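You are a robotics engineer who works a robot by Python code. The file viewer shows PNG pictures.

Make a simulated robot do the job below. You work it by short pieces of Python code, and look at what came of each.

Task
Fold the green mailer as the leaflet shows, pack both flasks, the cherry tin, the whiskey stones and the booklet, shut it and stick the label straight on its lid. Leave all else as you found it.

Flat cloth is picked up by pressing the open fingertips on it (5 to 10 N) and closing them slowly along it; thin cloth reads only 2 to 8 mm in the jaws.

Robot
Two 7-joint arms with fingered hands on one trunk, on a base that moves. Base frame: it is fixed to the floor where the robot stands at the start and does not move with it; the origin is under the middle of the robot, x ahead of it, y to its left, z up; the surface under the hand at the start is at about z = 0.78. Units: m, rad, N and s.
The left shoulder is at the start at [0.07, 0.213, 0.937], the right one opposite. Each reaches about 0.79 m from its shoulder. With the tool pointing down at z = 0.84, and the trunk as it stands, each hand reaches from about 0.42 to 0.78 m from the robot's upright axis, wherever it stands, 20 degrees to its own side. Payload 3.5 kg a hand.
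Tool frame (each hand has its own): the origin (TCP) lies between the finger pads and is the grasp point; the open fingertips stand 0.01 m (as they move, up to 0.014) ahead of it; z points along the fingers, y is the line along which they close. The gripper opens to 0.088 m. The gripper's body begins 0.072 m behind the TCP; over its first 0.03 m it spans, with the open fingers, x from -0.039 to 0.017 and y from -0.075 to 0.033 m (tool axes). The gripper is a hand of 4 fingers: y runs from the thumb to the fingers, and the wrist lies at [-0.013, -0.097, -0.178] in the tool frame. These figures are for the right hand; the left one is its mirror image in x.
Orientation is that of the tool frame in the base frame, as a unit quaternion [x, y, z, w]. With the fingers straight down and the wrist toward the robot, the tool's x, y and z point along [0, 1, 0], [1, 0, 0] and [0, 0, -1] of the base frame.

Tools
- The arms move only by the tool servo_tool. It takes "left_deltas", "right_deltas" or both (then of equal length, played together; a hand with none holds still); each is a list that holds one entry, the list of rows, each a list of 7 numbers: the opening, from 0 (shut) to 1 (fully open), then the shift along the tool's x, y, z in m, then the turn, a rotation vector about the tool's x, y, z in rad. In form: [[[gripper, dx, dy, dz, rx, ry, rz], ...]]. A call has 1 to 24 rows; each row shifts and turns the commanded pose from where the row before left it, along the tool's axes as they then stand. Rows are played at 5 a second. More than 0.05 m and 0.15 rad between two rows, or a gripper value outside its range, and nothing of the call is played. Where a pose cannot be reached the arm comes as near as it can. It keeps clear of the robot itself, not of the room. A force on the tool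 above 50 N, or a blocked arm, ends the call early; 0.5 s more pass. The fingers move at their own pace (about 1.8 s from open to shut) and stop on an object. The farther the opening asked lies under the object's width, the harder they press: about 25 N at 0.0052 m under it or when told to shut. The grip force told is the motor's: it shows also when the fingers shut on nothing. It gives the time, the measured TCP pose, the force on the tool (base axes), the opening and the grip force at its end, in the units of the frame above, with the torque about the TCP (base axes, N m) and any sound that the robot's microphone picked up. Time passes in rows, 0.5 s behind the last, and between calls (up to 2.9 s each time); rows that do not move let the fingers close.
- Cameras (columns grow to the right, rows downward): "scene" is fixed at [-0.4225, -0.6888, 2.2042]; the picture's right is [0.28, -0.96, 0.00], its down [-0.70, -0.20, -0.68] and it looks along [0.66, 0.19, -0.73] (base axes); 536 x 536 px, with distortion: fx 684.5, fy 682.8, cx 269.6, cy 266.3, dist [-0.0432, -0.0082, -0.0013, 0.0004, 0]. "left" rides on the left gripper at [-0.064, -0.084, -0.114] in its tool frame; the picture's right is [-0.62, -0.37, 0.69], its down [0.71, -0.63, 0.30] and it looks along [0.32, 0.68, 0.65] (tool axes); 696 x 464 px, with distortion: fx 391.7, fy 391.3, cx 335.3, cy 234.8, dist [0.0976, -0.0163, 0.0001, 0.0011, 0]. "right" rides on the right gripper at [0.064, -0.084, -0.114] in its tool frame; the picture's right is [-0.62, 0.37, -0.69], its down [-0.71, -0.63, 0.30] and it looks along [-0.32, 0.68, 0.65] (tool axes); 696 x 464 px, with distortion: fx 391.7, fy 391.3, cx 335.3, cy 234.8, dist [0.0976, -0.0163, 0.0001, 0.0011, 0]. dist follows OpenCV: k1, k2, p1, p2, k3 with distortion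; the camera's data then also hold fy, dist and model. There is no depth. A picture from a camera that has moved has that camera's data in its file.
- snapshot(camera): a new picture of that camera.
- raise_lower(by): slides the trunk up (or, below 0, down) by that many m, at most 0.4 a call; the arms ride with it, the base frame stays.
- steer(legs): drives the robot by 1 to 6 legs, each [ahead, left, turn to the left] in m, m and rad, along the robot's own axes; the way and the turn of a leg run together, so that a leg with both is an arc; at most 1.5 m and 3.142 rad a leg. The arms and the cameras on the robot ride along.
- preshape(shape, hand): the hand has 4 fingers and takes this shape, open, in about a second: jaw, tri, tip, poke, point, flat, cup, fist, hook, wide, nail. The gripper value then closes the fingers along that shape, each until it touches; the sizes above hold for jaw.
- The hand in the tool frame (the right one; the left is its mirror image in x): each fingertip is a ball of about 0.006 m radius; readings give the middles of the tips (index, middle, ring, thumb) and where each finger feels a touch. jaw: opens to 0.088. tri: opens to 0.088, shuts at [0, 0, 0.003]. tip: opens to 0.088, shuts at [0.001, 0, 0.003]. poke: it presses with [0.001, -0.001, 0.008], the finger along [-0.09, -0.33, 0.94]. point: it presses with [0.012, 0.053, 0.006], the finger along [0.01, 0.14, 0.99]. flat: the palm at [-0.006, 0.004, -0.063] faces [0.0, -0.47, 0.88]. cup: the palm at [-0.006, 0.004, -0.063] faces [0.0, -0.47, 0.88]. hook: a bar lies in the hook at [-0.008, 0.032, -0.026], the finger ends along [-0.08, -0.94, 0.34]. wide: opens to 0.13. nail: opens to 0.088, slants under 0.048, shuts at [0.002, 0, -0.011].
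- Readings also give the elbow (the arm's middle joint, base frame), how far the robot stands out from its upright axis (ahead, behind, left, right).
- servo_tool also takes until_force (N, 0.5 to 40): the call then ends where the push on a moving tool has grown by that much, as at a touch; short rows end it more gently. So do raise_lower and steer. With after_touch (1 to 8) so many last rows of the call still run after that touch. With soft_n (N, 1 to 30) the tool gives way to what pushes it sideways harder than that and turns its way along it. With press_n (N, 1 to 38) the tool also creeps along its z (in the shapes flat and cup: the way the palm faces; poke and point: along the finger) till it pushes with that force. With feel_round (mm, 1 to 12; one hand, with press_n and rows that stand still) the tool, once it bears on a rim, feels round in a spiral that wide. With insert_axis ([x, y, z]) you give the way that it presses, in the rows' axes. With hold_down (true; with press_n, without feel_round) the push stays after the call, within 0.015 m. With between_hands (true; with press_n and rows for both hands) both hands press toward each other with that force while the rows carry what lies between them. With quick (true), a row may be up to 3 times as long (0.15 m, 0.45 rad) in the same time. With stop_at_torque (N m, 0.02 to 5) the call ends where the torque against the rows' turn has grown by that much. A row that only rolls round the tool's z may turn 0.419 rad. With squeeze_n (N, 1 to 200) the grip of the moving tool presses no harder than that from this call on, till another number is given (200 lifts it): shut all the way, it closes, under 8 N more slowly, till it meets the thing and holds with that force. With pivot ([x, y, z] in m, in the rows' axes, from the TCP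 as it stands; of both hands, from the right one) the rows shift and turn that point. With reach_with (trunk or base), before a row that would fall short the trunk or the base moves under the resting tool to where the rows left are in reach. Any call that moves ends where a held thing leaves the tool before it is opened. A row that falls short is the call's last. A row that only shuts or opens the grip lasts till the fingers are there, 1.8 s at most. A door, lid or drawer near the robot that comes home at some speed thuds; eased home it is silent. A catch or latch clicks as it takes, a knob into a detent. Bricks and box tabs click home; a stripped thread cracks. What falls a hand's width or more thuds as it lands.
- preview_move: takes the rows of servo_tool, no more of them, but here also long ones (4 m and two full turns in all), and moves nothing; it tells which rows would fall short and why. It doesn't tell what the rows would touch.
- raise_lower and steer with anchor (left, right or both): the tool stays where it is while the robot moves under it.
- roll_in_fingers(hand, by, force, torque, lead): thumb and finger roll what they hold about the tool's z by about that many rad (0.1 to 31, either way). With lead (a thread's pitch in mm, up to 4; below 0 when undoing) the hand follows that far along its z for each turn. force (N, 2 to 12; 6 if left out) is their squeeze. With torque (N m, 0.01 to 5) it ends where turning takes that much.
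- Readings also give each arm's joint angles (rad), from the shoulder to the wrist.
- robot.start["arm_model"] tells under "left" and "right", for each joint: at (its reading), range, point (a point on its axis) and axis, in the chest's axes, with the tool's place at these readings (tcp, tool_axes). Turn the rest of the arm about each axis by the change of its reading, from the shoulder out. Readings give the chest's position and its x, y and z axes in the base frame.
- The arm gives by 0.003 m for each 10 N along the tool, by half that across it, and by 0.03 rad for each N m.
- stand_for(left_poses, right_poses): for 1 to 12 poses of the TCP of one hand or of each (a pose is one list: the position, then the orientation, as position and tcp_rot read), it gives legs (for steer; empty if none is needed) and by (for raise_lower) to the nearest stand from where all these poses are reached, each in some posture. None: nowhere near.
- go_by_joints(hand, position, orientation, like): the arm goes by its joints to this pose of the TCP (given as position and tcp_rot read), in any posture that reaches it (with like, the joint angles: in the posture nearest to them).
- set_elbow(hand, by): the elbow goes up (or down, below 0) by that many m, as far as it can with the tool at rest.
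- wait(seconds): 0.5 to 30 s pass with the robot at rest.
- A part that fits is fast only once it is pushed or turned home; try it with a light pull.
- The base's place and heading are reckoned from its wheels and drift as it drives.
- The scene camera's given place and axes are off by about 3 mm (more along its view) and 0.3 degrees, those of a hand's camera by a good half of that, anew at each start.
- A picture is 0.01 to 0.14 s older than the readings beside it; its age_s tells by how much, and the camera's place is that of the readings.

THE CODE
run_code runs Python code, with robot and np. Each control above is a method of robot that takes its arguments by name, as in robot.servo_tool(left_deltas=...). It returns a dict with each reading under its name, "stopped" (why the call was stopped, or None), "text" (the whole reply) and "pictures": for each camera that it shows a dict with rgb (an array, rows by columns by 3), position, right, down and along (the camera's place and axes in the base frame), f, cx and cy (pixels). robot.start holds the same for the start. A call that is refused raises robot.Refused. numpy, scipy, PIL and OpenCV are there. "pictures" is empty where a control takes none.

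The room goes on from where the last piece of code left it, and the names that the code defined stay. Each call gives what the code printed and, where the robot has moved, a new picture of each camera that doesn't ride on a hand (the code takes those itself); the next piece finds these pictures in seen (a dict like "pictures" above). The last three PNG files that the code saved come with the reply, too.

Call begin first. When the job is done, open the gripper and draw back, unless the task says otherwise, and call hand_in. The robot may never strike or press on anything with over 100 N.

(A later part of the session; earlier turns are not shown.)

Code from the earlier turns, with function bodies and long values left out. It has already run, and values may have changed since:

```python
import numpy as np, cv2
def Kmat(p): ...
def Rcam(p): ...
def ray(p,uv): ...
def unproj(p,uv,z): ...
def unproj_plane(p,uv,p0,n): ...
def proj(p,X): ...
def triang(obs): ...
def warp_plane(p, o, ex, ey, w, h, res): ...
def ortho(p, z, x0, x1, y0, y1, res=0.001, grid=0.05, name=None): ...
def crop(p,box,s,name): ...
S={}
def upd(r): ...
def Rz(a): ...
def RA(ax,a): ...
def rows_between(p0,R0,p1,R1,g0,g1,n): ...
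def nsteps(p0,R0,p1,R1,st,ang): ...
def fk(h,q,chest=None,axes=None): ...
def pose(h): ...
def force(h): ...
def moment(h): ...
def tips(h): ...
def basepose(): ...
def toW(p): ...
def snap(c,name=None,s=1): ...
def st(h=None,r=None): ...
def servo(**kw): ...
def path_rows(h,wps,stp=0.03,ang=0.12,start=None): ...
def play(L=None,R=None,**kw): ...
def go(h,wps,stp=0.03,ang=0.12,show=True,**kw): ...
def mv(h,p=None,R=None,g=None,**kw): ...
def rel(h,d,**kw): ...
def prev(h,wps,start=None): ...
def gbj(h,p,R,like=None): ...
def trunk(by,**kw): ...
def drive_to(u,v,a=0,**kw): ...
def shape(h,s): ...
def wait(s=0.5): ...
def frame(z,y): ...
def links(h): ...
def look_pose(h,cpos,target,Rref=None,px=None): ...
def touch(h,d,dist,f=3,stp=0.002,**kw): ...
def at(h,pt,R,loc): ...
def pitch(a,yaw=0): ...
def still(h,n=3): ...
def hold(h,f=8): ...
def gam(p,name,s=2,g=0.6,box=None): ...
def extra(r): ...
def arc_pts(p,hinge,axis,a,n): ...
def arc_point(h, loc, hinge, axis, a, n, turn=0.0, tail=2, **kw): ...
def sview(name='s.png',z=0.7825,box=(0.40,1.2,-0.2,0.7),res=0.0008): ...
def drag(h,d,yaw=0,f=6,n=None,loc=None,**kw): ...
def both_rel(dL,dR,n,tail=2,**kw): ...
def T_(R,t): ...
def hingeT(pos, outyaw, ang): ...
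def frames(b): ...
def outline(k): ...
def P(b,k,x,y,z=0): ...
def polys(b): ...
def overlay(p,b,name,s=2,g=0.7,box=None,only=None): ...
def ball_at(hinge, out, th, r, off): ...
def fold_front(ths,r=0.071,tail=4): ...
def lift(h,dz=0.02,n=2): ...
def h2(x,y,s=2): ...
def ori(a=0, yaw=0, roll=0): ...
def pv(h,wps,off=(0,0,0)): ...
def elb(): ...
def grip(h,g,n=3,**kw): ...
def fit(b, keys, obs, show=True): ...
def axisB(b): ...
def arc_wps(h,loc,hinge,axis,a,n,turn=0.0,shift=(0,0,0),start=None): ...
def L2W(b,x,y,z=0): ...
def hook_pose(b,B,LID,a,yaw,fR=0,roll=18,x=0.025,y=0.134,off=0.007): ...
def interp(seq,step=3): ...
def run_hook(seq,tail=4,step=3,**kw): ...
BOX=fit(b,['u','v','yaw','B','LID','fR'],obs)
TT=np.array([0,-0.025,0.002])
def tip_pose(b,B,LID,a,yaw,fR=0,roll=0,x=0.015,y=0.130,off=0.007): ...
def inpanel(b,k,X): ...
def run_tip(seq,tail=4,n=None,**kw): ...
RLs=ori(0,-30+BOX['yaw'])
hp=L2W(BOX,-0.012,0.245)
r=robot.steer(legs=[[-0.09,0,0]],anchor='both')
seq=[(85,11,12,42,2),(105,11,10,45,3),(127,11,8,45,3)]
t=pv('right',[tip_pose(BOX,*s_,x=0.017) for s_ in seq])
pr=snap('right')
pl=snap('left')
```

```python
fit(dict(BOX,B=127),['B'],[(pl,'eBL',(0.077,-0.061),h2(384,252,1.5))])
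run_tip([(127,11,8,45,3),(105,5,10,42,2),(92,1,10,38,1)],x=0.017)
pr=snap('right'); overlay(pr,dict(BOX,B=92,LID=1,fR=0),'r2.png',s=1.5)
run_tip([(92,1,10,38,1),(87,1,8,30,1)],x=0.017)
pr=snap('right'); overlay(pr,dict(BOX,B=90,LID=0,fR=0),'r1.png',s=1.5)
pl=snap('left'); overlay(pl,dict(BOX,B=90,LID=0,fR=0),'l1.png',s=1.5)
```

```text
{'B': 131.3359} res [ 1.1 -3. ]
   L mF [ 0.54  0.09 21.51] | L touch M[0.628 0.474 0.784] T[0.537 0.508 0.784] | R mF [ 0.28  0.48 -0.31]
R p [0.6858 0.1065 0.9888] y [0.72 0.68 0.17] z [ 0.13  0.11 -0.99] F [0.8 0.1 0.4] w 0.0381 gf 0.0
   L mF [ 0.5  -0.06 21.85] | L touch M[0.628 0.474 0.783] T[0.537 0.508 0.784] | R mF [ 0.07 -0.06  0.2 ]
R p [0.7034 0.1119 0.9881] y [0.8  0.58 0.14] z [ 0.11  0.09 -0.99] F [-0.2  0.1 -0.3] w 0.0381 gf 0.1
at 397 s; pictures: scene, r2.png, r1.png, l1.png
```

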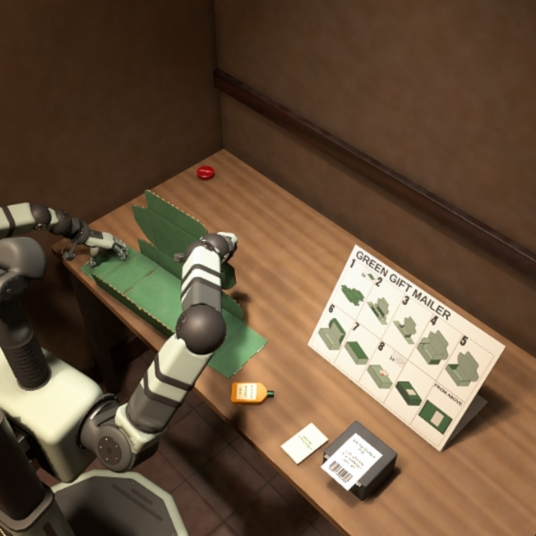

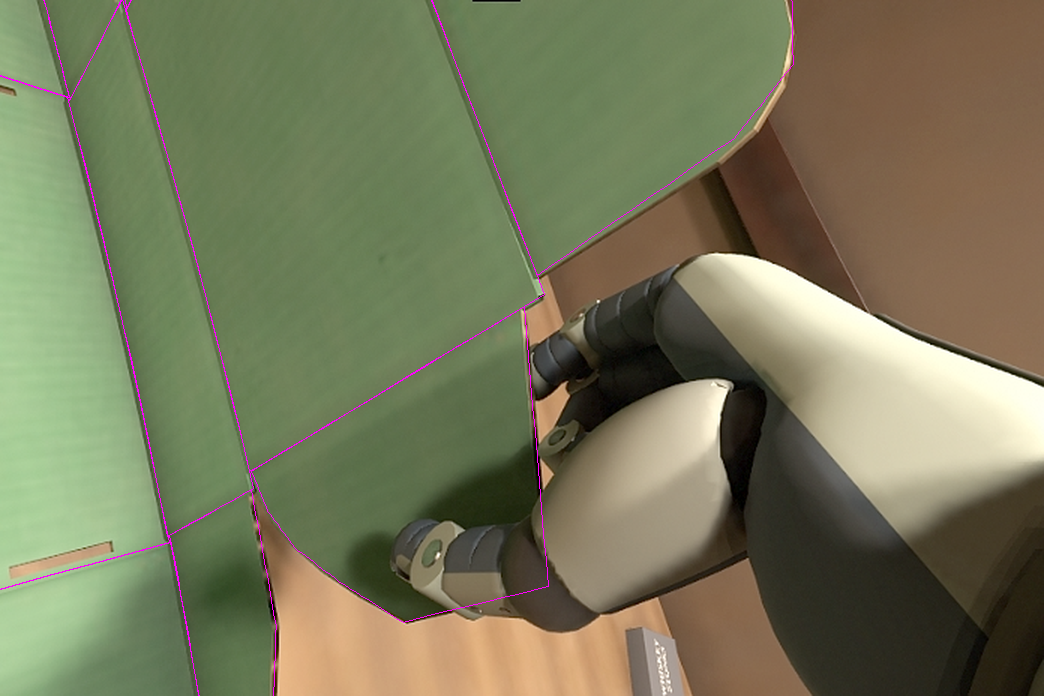

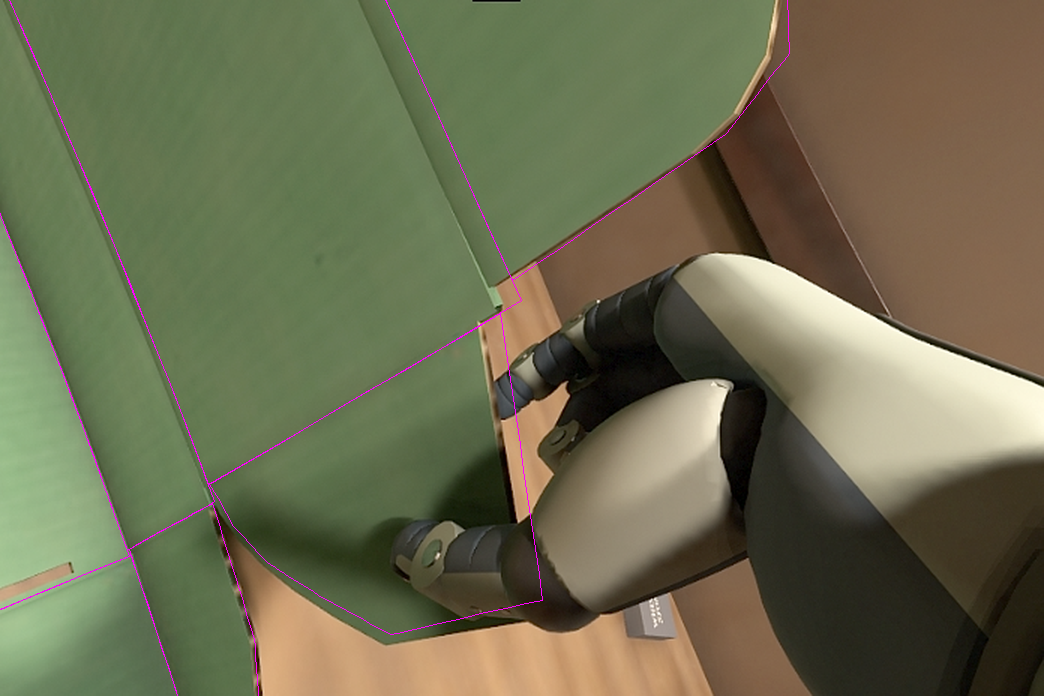

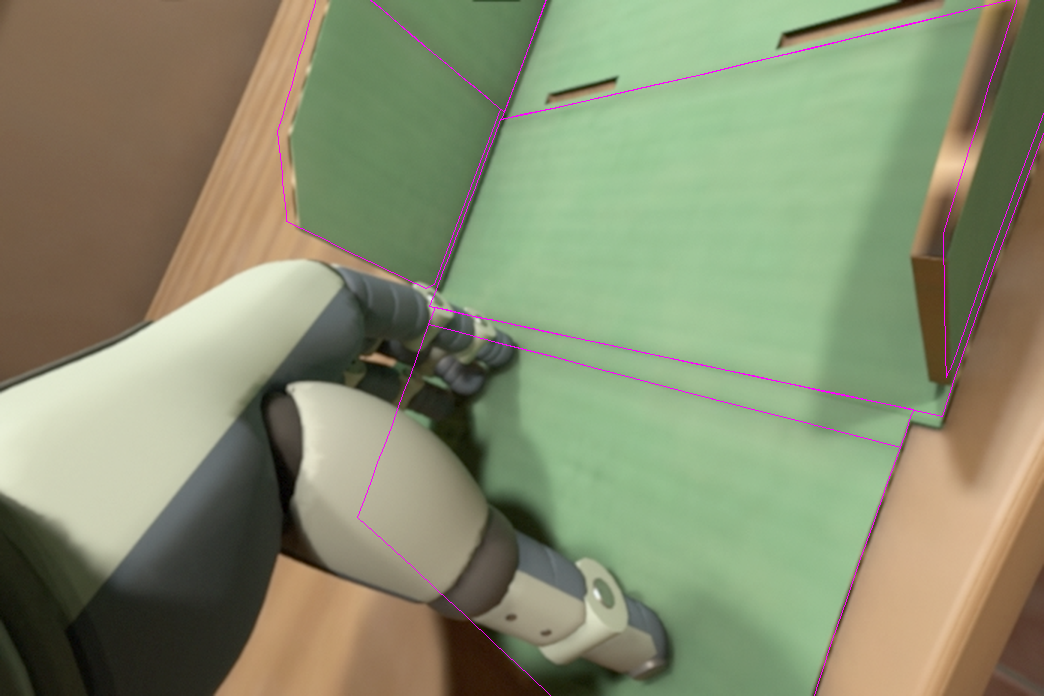

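```python
def measB(pr,c1,c2):
    return fit(dict(BOX,B=90,LID=0),['B','LID'],[(pr,'LID',(0.001,-0.1165),c1),(pr,'LID',(0.16,-0.1165),c2)])
def thumb_pose(b,B,LID,a,yaw,fR=0,x=0.022,y=0.130,off=0.007):
    c=dict(b,B=B,LID=LID,fR=fR); q=P(c,'fR',x,y,off); R=ori(a,yaw+b['yaw']); return at('right',q,R,TT),R
def run_thumb(seq,tail=4):
    wps=[thumb_pose(BOX,*s_)+(None,) for s_ in interp(seq,3)]
    r=play(R=path_rows('right',wps)+still('right',tail)); st('right'); return r
seq=[(93,0,5,3,-3),(75,-5,12,3,-5),(55,-9,20,3,-7)]
print(pv('right',[thumb_pose(BOX,*s_) for s_ in seq]))
go('right',[thumb_pose(BOX,*seq[0])],stp=0.005,ang=0.07)
run_thumb(seq)
pl=snap('left'); overlay(pl,dict(BOX,B=55,LID=-9),'l2.png',s=1.5)
run_thumb([seq[2],(94,0,5,3,-3)])
pl=snap('left'); overlay(pl,dict(BOX,B=90,LID=0,fR=-3),'l1.png',s=1.5)
pr=snap('right'); overlay(pr,dict(BOX,B=90,LID=0,fR=-3),'r1.png',s=1.5)
```

```text
every row is in reach
   L touch M[0.628 0.475 0.782] T[0.537 0.508 0.783]
R p [0.7139 0.12   0.998 ] y [0.99 0.14 0.08] z [ 0.08  0.01 -1.  ] F [ 0.5 -0.2  0.6] w 0.0381 gf 0.0
   L mF [ 0.39 -0.23 21.57] | L touch M[0.629 0.474 0.782] T[0.537 0.507 0.783] | R mF [-0.09 -0.25  0.38]
R p [0.864  0.1358 0.9511] y [0.93 0.14 0.35] z [ 0.34  0.06 -0.94] F [-0.6 -0.6  0.6] w 0.0382 gf 0.1
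   L mF [ 0.26 -0.22 21.41] | L touch M[0.628 0.474 0.783] T[0.537 0.507 0.782] | R mF [-0.1   0.03 -0.08]
R p [0.7102 0.1187 0.9963] y [0.99 0.14 0.09] z [ 0.09  0.01 -1.  ] F [-0.   0.4  0.4] w 0.0385 gf 0.0
at 407 s; pictures: scene, l2.png, l1.png, r1.png
```

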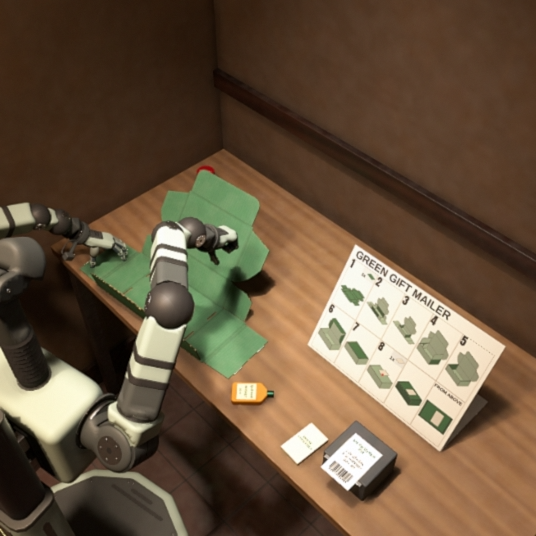

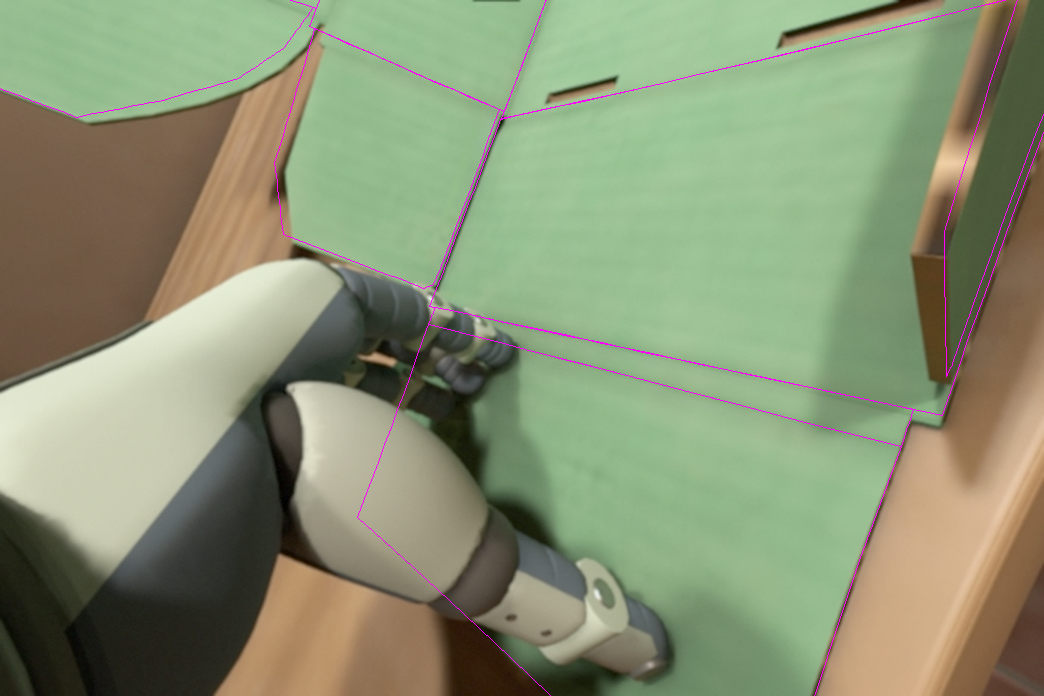

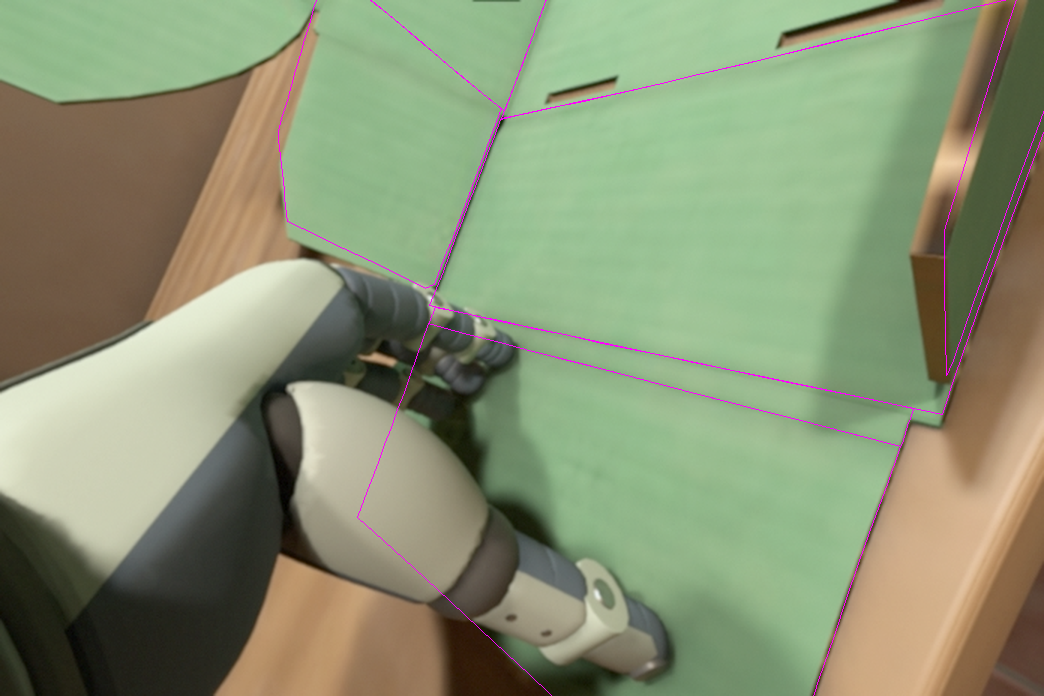

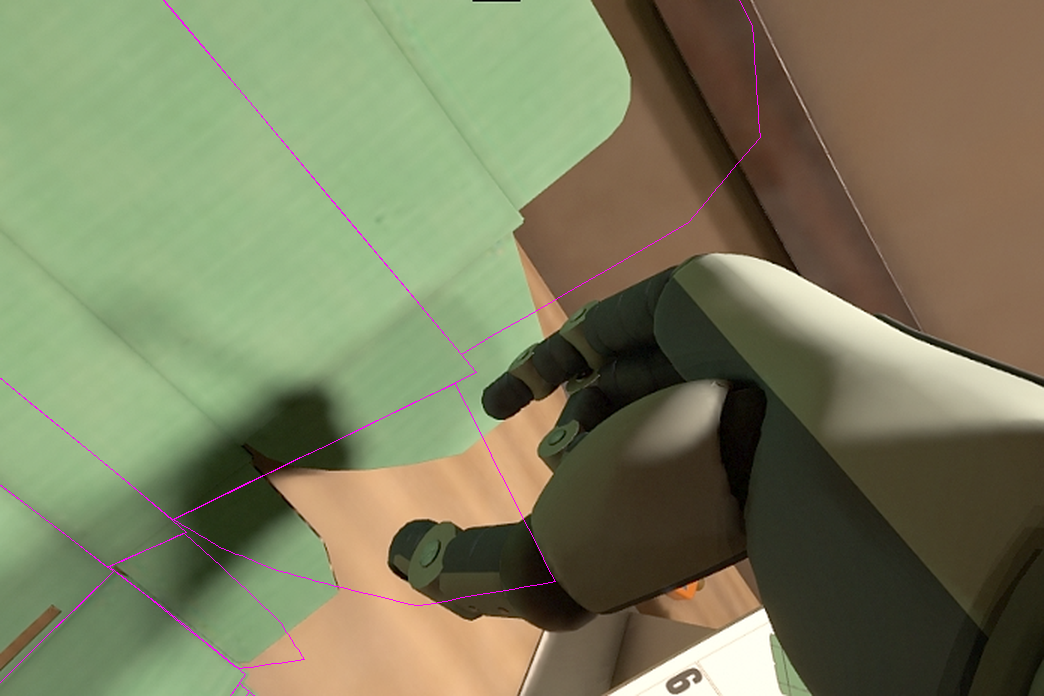

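```python
b=fit(dict(BOX,B=52,LID=0,fR=0),['B','LID','fR'],[(pr,'LID',(0.001,-0.1165),h2(244,446,1.5)),(pr,'LID',(0.16,-0.1165),h2(523,221,1.5)),(pr,'fR',(0.07,0.068),h2(463,454,1.5)),(pr,'eBR',(0.077,0.061),h2(338,586,1.5))])
BOX=b
s0=(b['B'],b['LID'],-6,15,b['fR'])
pa_,Ra=tip_pose(BOX,*s0,x=0.02,y=0.162,off=0.014); pb_,_=tip_pose(BOX,*s0,x=0.02,y=0.132,off=0.014)
w=[([0.76,0.11,1.02],Ra),(pa_+[-0.005,0,0.025],Ra),(pa_,Ra),(pb_,Ra)]
for off in [0,0.03,0.05]: print(off,pv('right',w,(off,0,0)))
print(pv('right',[tip_pose(BOX,125,11,8,45,0,x=0.017)],(0.03,0,0)))
```

```text
{'B': 53.9674, 'LID': 1.5392, 'fR': -3.472} res [-1.3 -2.4  0.1  0.7 -3.9  0.8 -0.9  1.1]
0 right hand would fall short: row 2, 3 (row 2: the arm is stretched; short by 0.013 m and 0.0 rad; another posture of the arm reaches the last pose; with reach_with the robot looks for a place from which the rows are in reach)
0.03 every row is in reach
0.05 every row is in reach
every row is in reach
at 407 s; pictures: scene
```

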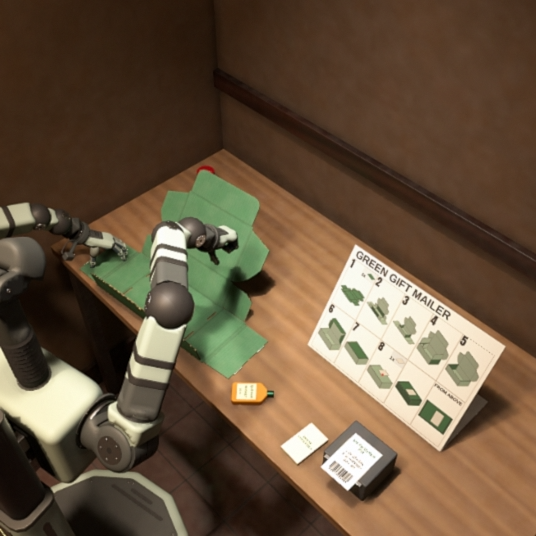

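```python
r=robot.steer(legs=[[0.03,0,0]],anchor='both'); upd(r); extra(r); print(basepose()); elb(); hold('left',22)
t=pv('right',w); print(t)
assert t.startswith('every')
go('right',w[:3],stp=0.02); go('right',w[2:3]); go('right',w[3:],stp=0.005)
run_tip([s0,(68,5,0,25,0),(85,11,12,42,2)],x=0.018)
seq=[(85,11,12,42,2),(105,11,10,45,3),(124.5,11,8,45,3)]
t=pv('right',[tip_pose(BOX,*s_,x=0.017) for s_ in seq]); print(t)
assert t.startswith('every')
run_tip(seq,x=0.017)
pl2=snap('left'); overlay(pl2,dict(BOX,B=127,LID=11,fR=2),'l2.png',s=1.5)
run_tip([seq[2],(105,5,10,42,2),(92,1,10,38,1),(86,0,8,28,0)],x=0.017)
pr=snap('right'); overlay(pr,dict(BOX,B=90,LID=0,fR=-3),'r1.png',s=1.5)
pl=snap('left'); overlay(pl,dict(BOX,B=90,LID=0,fR=-3),'l1.png',s=1.5)
```

```text
L touch M[0.629 0.473 0.783] T[0.538 0.508 0.782]
[ 0.1515  0.0762 12.0508]
elbows [0.238 0.568 1.089] [ 0.419 -0.102  1.244]
   L mF [ 0.96  0.38 22.08] | L touch M[0.628 0.474 0.783] T[0.537 0.507 0.783] | R mF [0.05 0.21 0.17]
L p [0.582  0.4875 0.7907] y [ 0.91 -0.42  0.02] z [ 0.02  0.   -1.  ] F [ 1.   0.  22.8] w 0.0786 gf 0.5
every row is in reach
   L touch M[0.628 0.474 0.782] T[0.537 0.508 0.783]
R p [0.8352 0.1287 0.9744] y [ 0.93  0.35 -0.1 ] z [-0.1  -0.04 -0.99] F [-0.1 -0.4 -0.6] w 0.0385 gf 0.1
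   L touch M[0.628 0.475 0.783] T[0.537 0.508 0.784]
R p [0.8339 0.1282 0.9783] y [ 0.93  0.35 -0.1 ] z [-0.1  -0.04 -0.99] F [0.1 1.1 0.1] w 0.0385 gf 0.1
   L touch M[0.628 0.474 0.782] T[0.538 0.507 0.783]
R p [0.8216 0.1233 0.9517] y [ 0.93  0.34 -0.1 ] z [-0.1  -0.04 -0.99] F [-0.1 -0.4  0.3] w 0.0385 gf 0.0
   L mF [ 0.5   0.43 22.31] | L touch M[0.628 0.474 0.783] T[0.538 0.508 0.782] | R mF [ 0.35  0.21 -0.2 ]
R p [0.6905 0.1059 0.9872] y [0.66 0.72 0.21] z [ 0.14  0.16 -0.98] F [-0.1  0.3 -0.3] w 0.0369 gf 0.2
every row is in reach
   L mF [ 0.15 -0.05 22.07] | L touch M[0.629 0.473 0.783] T[0.538 0.509 0.783] | R mF [0.83 0.36 0.66] | R touch I[0.573 0.11  0.94 ]
R p [0.5601 0.0918 0.9426] y [0.63 0.76 0.14] z [ 0.09  0.11 -0.99] F [1.5 0.9 0.6] w 0.0371 gf 0.1
   L mF [ 0.33  0.52 21.98] | L touch M[0.629 0.474 0.782] T[0.538 0.508 0.782] | R mF [ 0.11 -0.26 -0.48]
R p [0.7084 0.1135 0.9898] y [0.82 0.55 0.14] z [ 0.12  0.08 -0.99] F [ 0.1  0.6 -0.2] w 0.0373 gf 0.1
at 427 s; pictures: scene, l2.png, r1.png, l1.png
```

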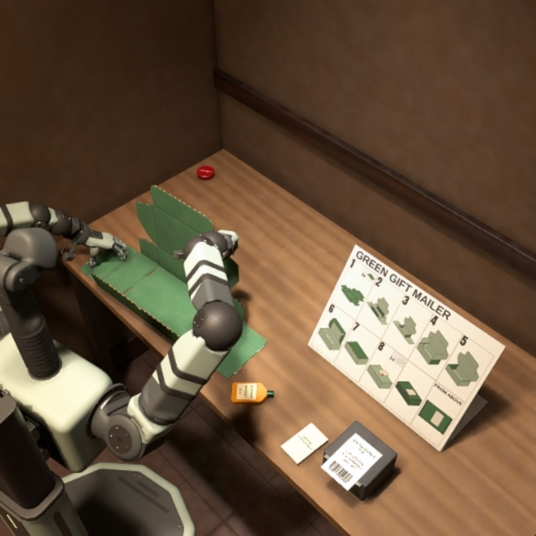

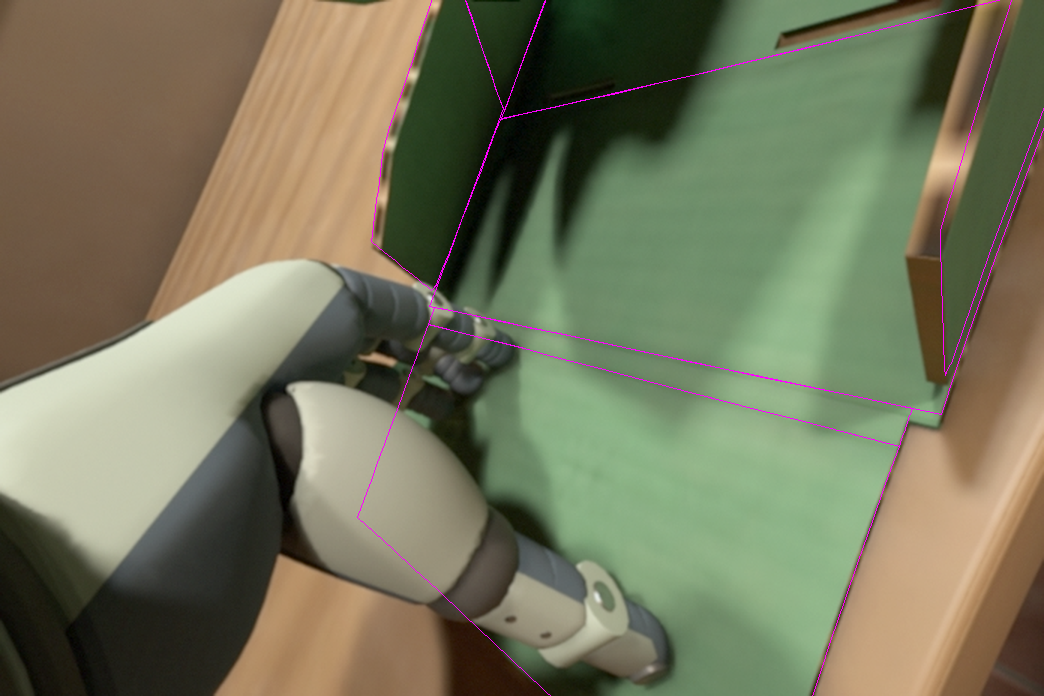

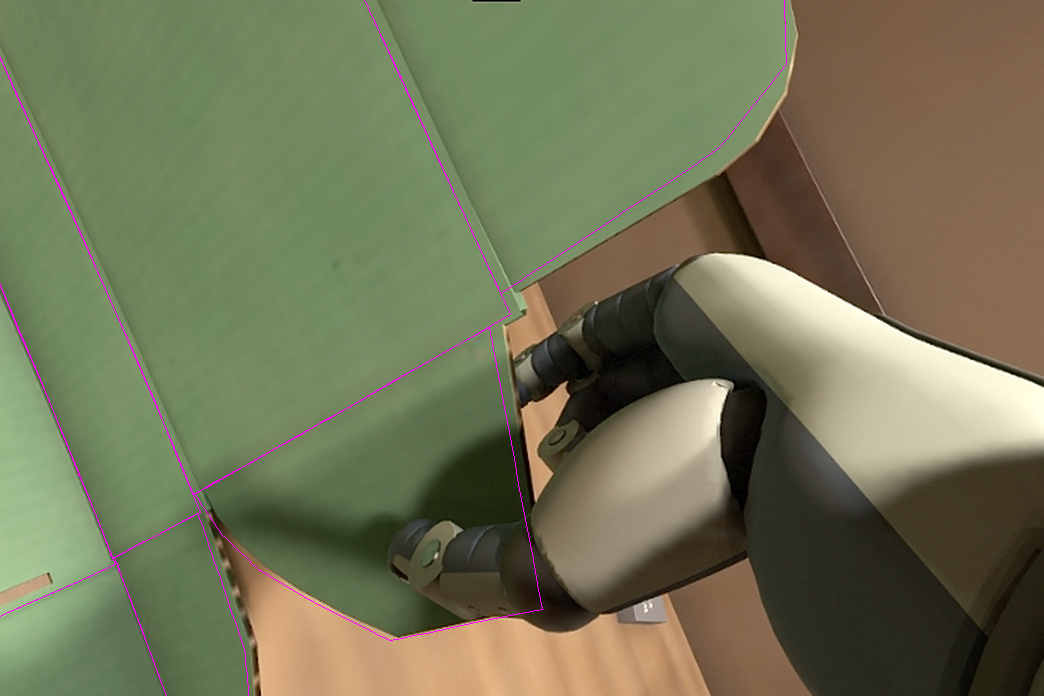

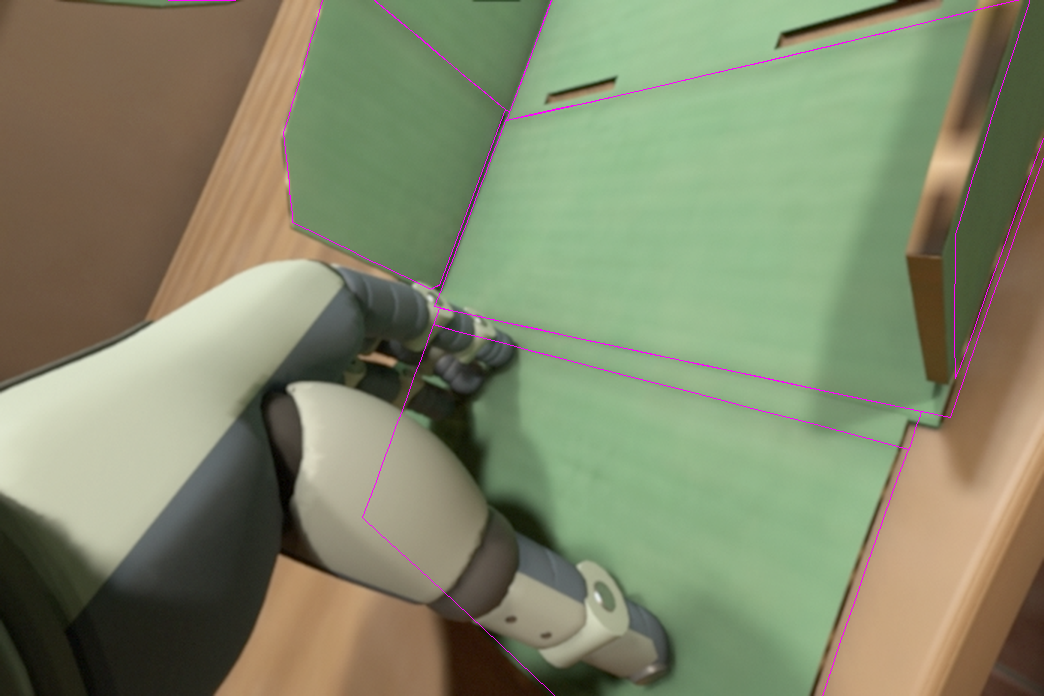

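```python
p,R=pose('right'); go('right',[(p+[0,-0.003,0.04],R),(p+[-0.06,-0.06,0.05],R)],stp=0.01)
mv('right',[0.56,0.0,1.0],ori(10,55))
lift('left',0.09); elb()
r=robot.steer(legs=[[-0.07,0.02,0]],anchor='left'); upd(r); extra(r); print(basepose()); elb()
shape('right','point'); wait(0.5); print(S['right_fingertips'])
RLh=ori(0,-80+BOX['yaw']); hp=L2W(BOX,0.010,0.05)
mv('left',[hp[0]-0.015,hp[1]+0.08,0.90],ori(0,-60),g=0.5); mv('left',[hp[0],hp[1],0.90],RLh); elb()
p,R=look_pose('right',[0.50,0.02,1.08],[0.62,0.14,0.80],Rref=ori(10,45)); print(p,pv('right',[(p,R)]))
mv('right',p,R); wait(0.5)
BOX.update(B=89,LID=0,fR=-3,F=80)
pr=snap('right'); overlay(pr,BOX,'r1.png')
```

```text
L touch M[0.628 0.473 0.783] T[0.537 0.509 0.783]
R p [0.6486 0.0523 1.0421] y [0.82 0.55 0.14] z [ 0.12  0.08 -0.99] F [-0.8  0.5  0.2] w 0.0373 gf 0.1
   L touch M[0.629 0.475 0.783] T[0.537 0.508 0.783]
R p [0.5578 0.0002 0.9963] y [0.57 0.8  0.17] z [ 0.1   0.14 -0.99] F [ 1.  -0.2  0.6] w 0.0373 gf 0.0
L p [0.5772 0.4892 0.8664] y [ 0.91 -0.42 -0.  ] z [-0. -0. -1.] F [-0.7  0.3  0.1] w 0.0797 gf 0.0
elbows [0.22  0.556 1.123] [ 0.392 -0.355  1.125]
[ 0.0806  0.08   12.2799]
elbows [0.215 0.534 1.134] [ 0.318 -0.348  1.124]
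   L mF [-0.32  0.11  0.13] | R mF [0.01 0.35 0.09]
[[0.0108, 0.0529, 0.0006], [-0.0082, -0.0061, -0.0474], [-0.0209, -0.0082, -0.0524], [0.0149, 0.0261, -0.0222]]
L p [0.6034 0.3812 0.8993] y [ 0.5  -0.87 -0.  ] z [-0. -0. -1.] F [ 0.2 -0.3 -0.6] w 0.0435 gf 0.0
L p [0.619  0.296  0.8987] y [ 0.27 -0.96 -0.  ] z [ 0.    0.01 -1.  ] F [1.3 0.4 0.3] w 0.0435 gf 0.1
elbows [0.32  0.438 1.146] [ 0.318 -0.348  1.124]
[0.5807 0.0098 0.9476] every row is in reach
R p [0.5815 0.0117 0.9499] y [ 0.68  0.68 -0.26] z [-0.18 -0.19 -0.96] F [-0.2  1.1 -0.2] w 0.0808 gf 0.0
   L mF [-0.05  0.06  0.06] | R mF [-0.05 -0.11  0.37]
at 444 s; pictures: scene, r1.png
```

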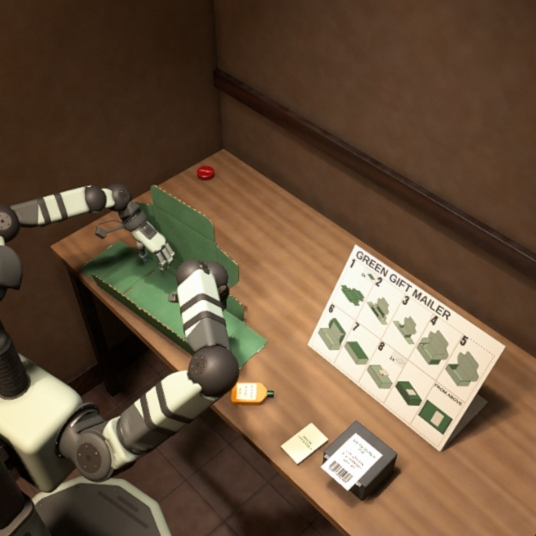

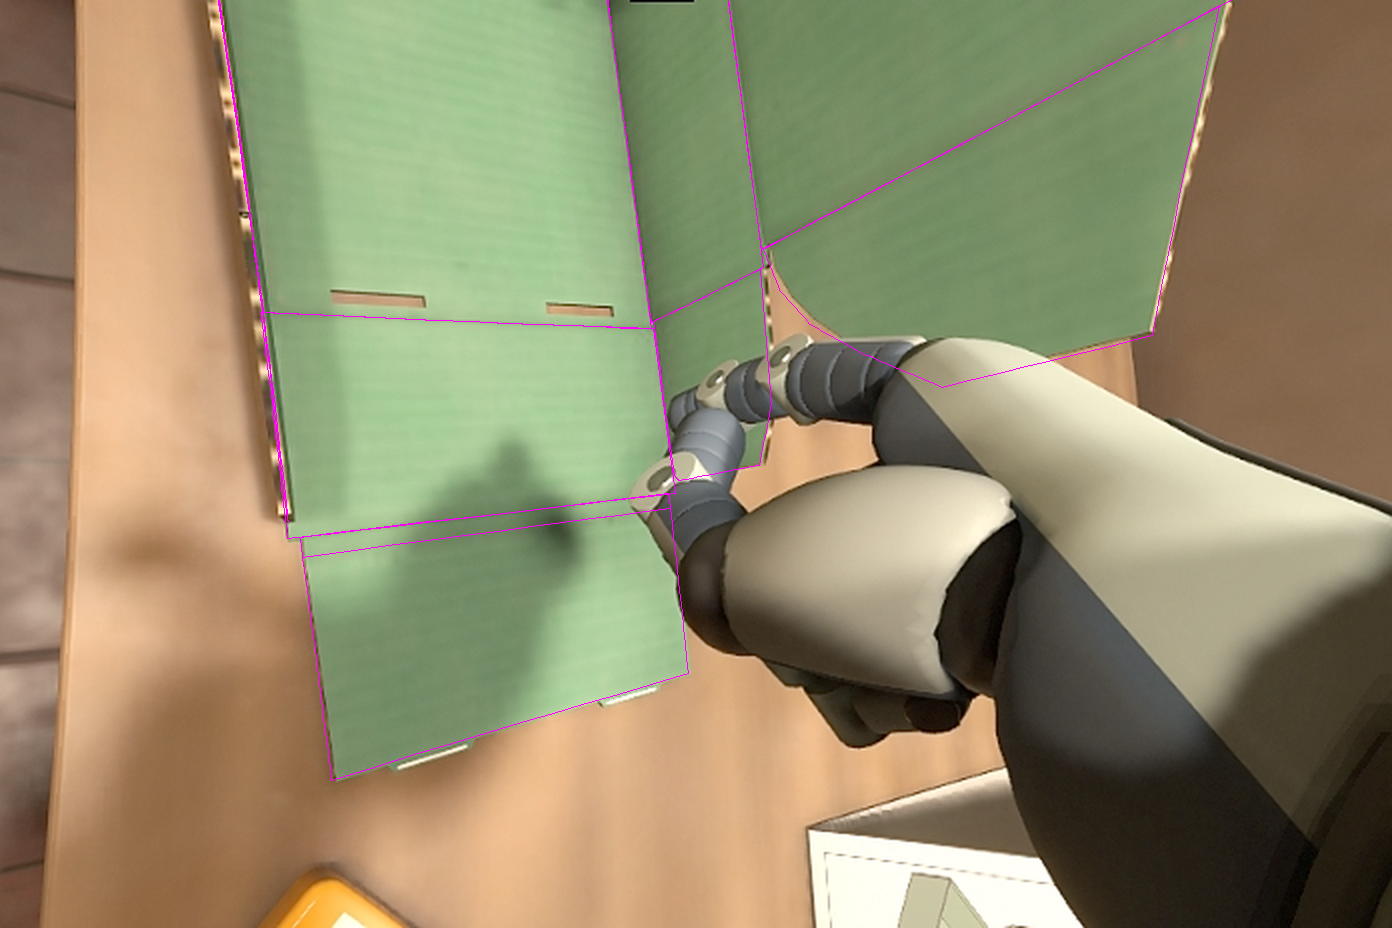

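```python
mv('left',[hp[0],hp[1],0.802],RLh,stp=0.02); touch('left',[0,0,-1],0.02,3,0.0015); hold('left',16); print(tips('left'))
PT={'right':np.array([0.0108,0.0529,0.0006]),'left':np.array([-0.0108,0.0529,0.0006])}
def fw_pose(b,F,y=0.045,r=0.066,off=0.007,R=None):
    R=ori(3,55) if R is None else R
    return at('right',P(dict(b,F=F),'F',r,y,-off),R,PT['right']),R
p0,R0=fw_pose(BOX,68)
w=[(p0+[0,0,0.06],R0),(p0,R0)]
print(pv('right',w+[fw_pose(BOX,a) for a in (90,110,126)]))
mv('right',[0.47,0.06,0.94],R0); go('right',w,stp=0.02); go('right',w[1:])
def run_fw(As,tail=4):
    r=play(R=path_rows('right',[fw_pose(BOX,a)+(None,1) for a in As])+still('right',tail)); st('right')
run_fw(np.arange(74,123,6))
pr=snap('right'); overlay(pr,dict(BOX,F=122),'r1.png')
```

```text
L p [0.617  0.3028 0.8041] y [ 0.27 -0.96  0.  ] z [-0. -0. -1.] F [ 0.3 -0.4  0.4] w 0.0435 gf 0.0
  STOPPED: stopped in row 11 (left hand): the force on the tool changed by as much as was asked; the commanded pose now lies on the
L p [0.6169 0.3002 0.7937] y [ 0.27 -0.96  0.  ] z [-0. -0. -1.] F [ 0.4 -1.  -0.4] w 0.0438 gf 0.0
   L mF [-1.22  1.14 14.39] | L touch I[0.616 0.271 0.784] M[0.63  0.276 0.784] T[0.605 0.331 0.784] | R mF [-0.11  0.06  0.14]
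L p [0.6167 0.3005 0.7933] y [ 0.27 -0.96  0.01] z [ 0.   -0.01 -1.  ] F [-1.7  1.9 16.1] w 0.0434 gf 0.0
[[0.6196 0.2729 0.7899]
 [0.6319 0.2771 0.7904]
 [0.6471 0.2796 0.7932]
 [0.6081 0.3289 0.7914]]
every row is in reach
   L touch I[0.617 0.268 0.783] M[0.631 0.277 0.783] T[0.605 0.331 0.782]
R p [0.4705 0.0608 0.9411] y [0.57 0.82 0.05] z [ 0.03  0.04 -1.  ] F [ 0.  -0.2  0.2] w 0.0808 gf 0.0
   L touch I[0.617 0.271 0.783] M[0.632 0.276 0.783] T[0.606 0.33  0.784]
R p [0.4837 0.1398 0.8365] y [0.57 0.82 0.05] z [ 0.03  0.04 -1.  ] F [ 0.6 -0.5 -0.1] w 0.0808 gf 0.0
   L touch I[0.617 0.27  0.783] M[0.631 0.276 0.783] T[0.607 0.33  0.784]
R p [0.4843 0.144  0.8385] y [0.57 0.82 0.05] z [ 0.02  0.05 -1.  ] F [ 0.4  0.7 -0.1] w 0.0808 gf 0.1
   L mF [-0.14  0.29 16.71] | L touch I[0.619 0.27  0.783] M[0.633 0.276 0.783] T[0.608 0.329 0.783] | R mF [-3.36 -0.54  0.46] | R touch I[0.566 0.204 0.84 ]
R p [0.5396 0.1516 0.8404] y [0.57 0.82 0.06] z [ 0.04  0.05 -1.  ] F [-3.5 -0.6  0.4] w 0.0808 gf 0.0
at 458 s; pictures: scene, r1.png
```

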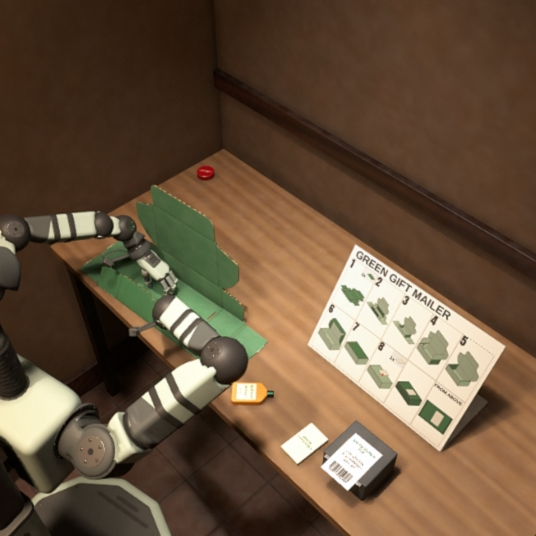

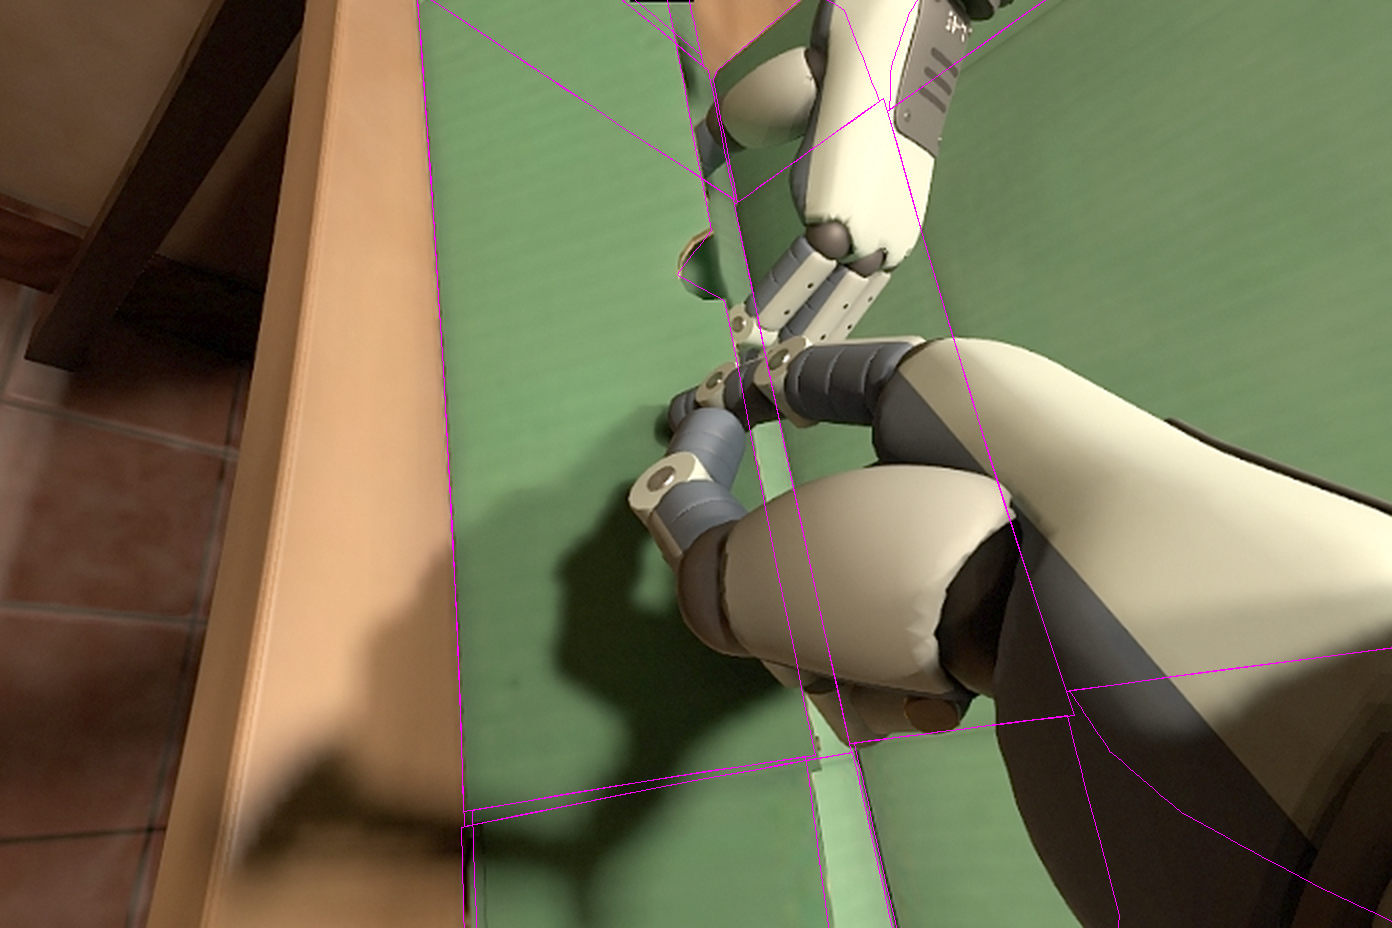

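```python
run_fw([125,128.5])
pr0=snap('right'); overlay(pr0,dict(BOX,F=128),'r0.png',s=1.5)
run_fw([120,110,100,92,84,76])
rel('right',[-0.005,-0.02,0.07])
p,R=look_pose('right',[0.50,0.02,1.05],[0.60,0.14,0.80],Rref=ori(10,45))
mv('right',p,R); wait(0.5)
pr=snap('right'); overlay(pr,dict(BOX,F=90),'r1.png')
```

```text
L mF [-0.18  0.28 16.79] | L touch I[0.618 0.269 0.783] M[0.633 0.276 0.783] T[0.608 0.33  0.782] | R mF [-3.86  0.2   1.19] | R touch I[0.576 0.203 0.836]
R p [0.5497 0.1501 0.8356] y [0.57 0.82 0.05] z [ 0.03  0.04 -1.  ] F [-3.6  0.9  2.2] w 0.0 gf 0.2
   L mF [-0.72  0.67 17.14] | L touch M[0.633 0.276 0.782] T[0.608 0.33  0.782] | R mF [-0.23 -0.05  0.04]
R p [0.4923 0.1461 0.8399] y [0.58 0.81 0.04] z [ 0.03  0.04 -1.  ] F [ 0.   0.7 -0.2] w 0.0807 gf 0.0
   L touch I[0.619 0.268 0.782] M[0.632 0.275 0.783] T[0.607 0.33  0.782]
R p [0.4841 0.1257 0.9115] y [0.58 0.81 0.04] z [ 0.03  0.04 -1.  ] F [ 0.7  0.3 -0.4] w 0.0807 gf 0.0
   L touch I[0.619 0.269 0.783] M[0.632 0.273 0.783] T[0.607 0.331 0.782]
R p [0.5811 0.0166 0.9149] y [ 0.65  0.71 -0.26] z [-0.2  -0.17 -0.97] F [-0.3  0.4 -1.3] w 0.0807 gf 0.0
   L mF [-0.49 -0.49 16.36] | L touch M[0.634 0.273 0.782] T[0.608 0.329 0.782] | R mF [ 0.01 -0.45 -0.27]
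at 465 s; pictures: scene, r0.png, r1.png
```

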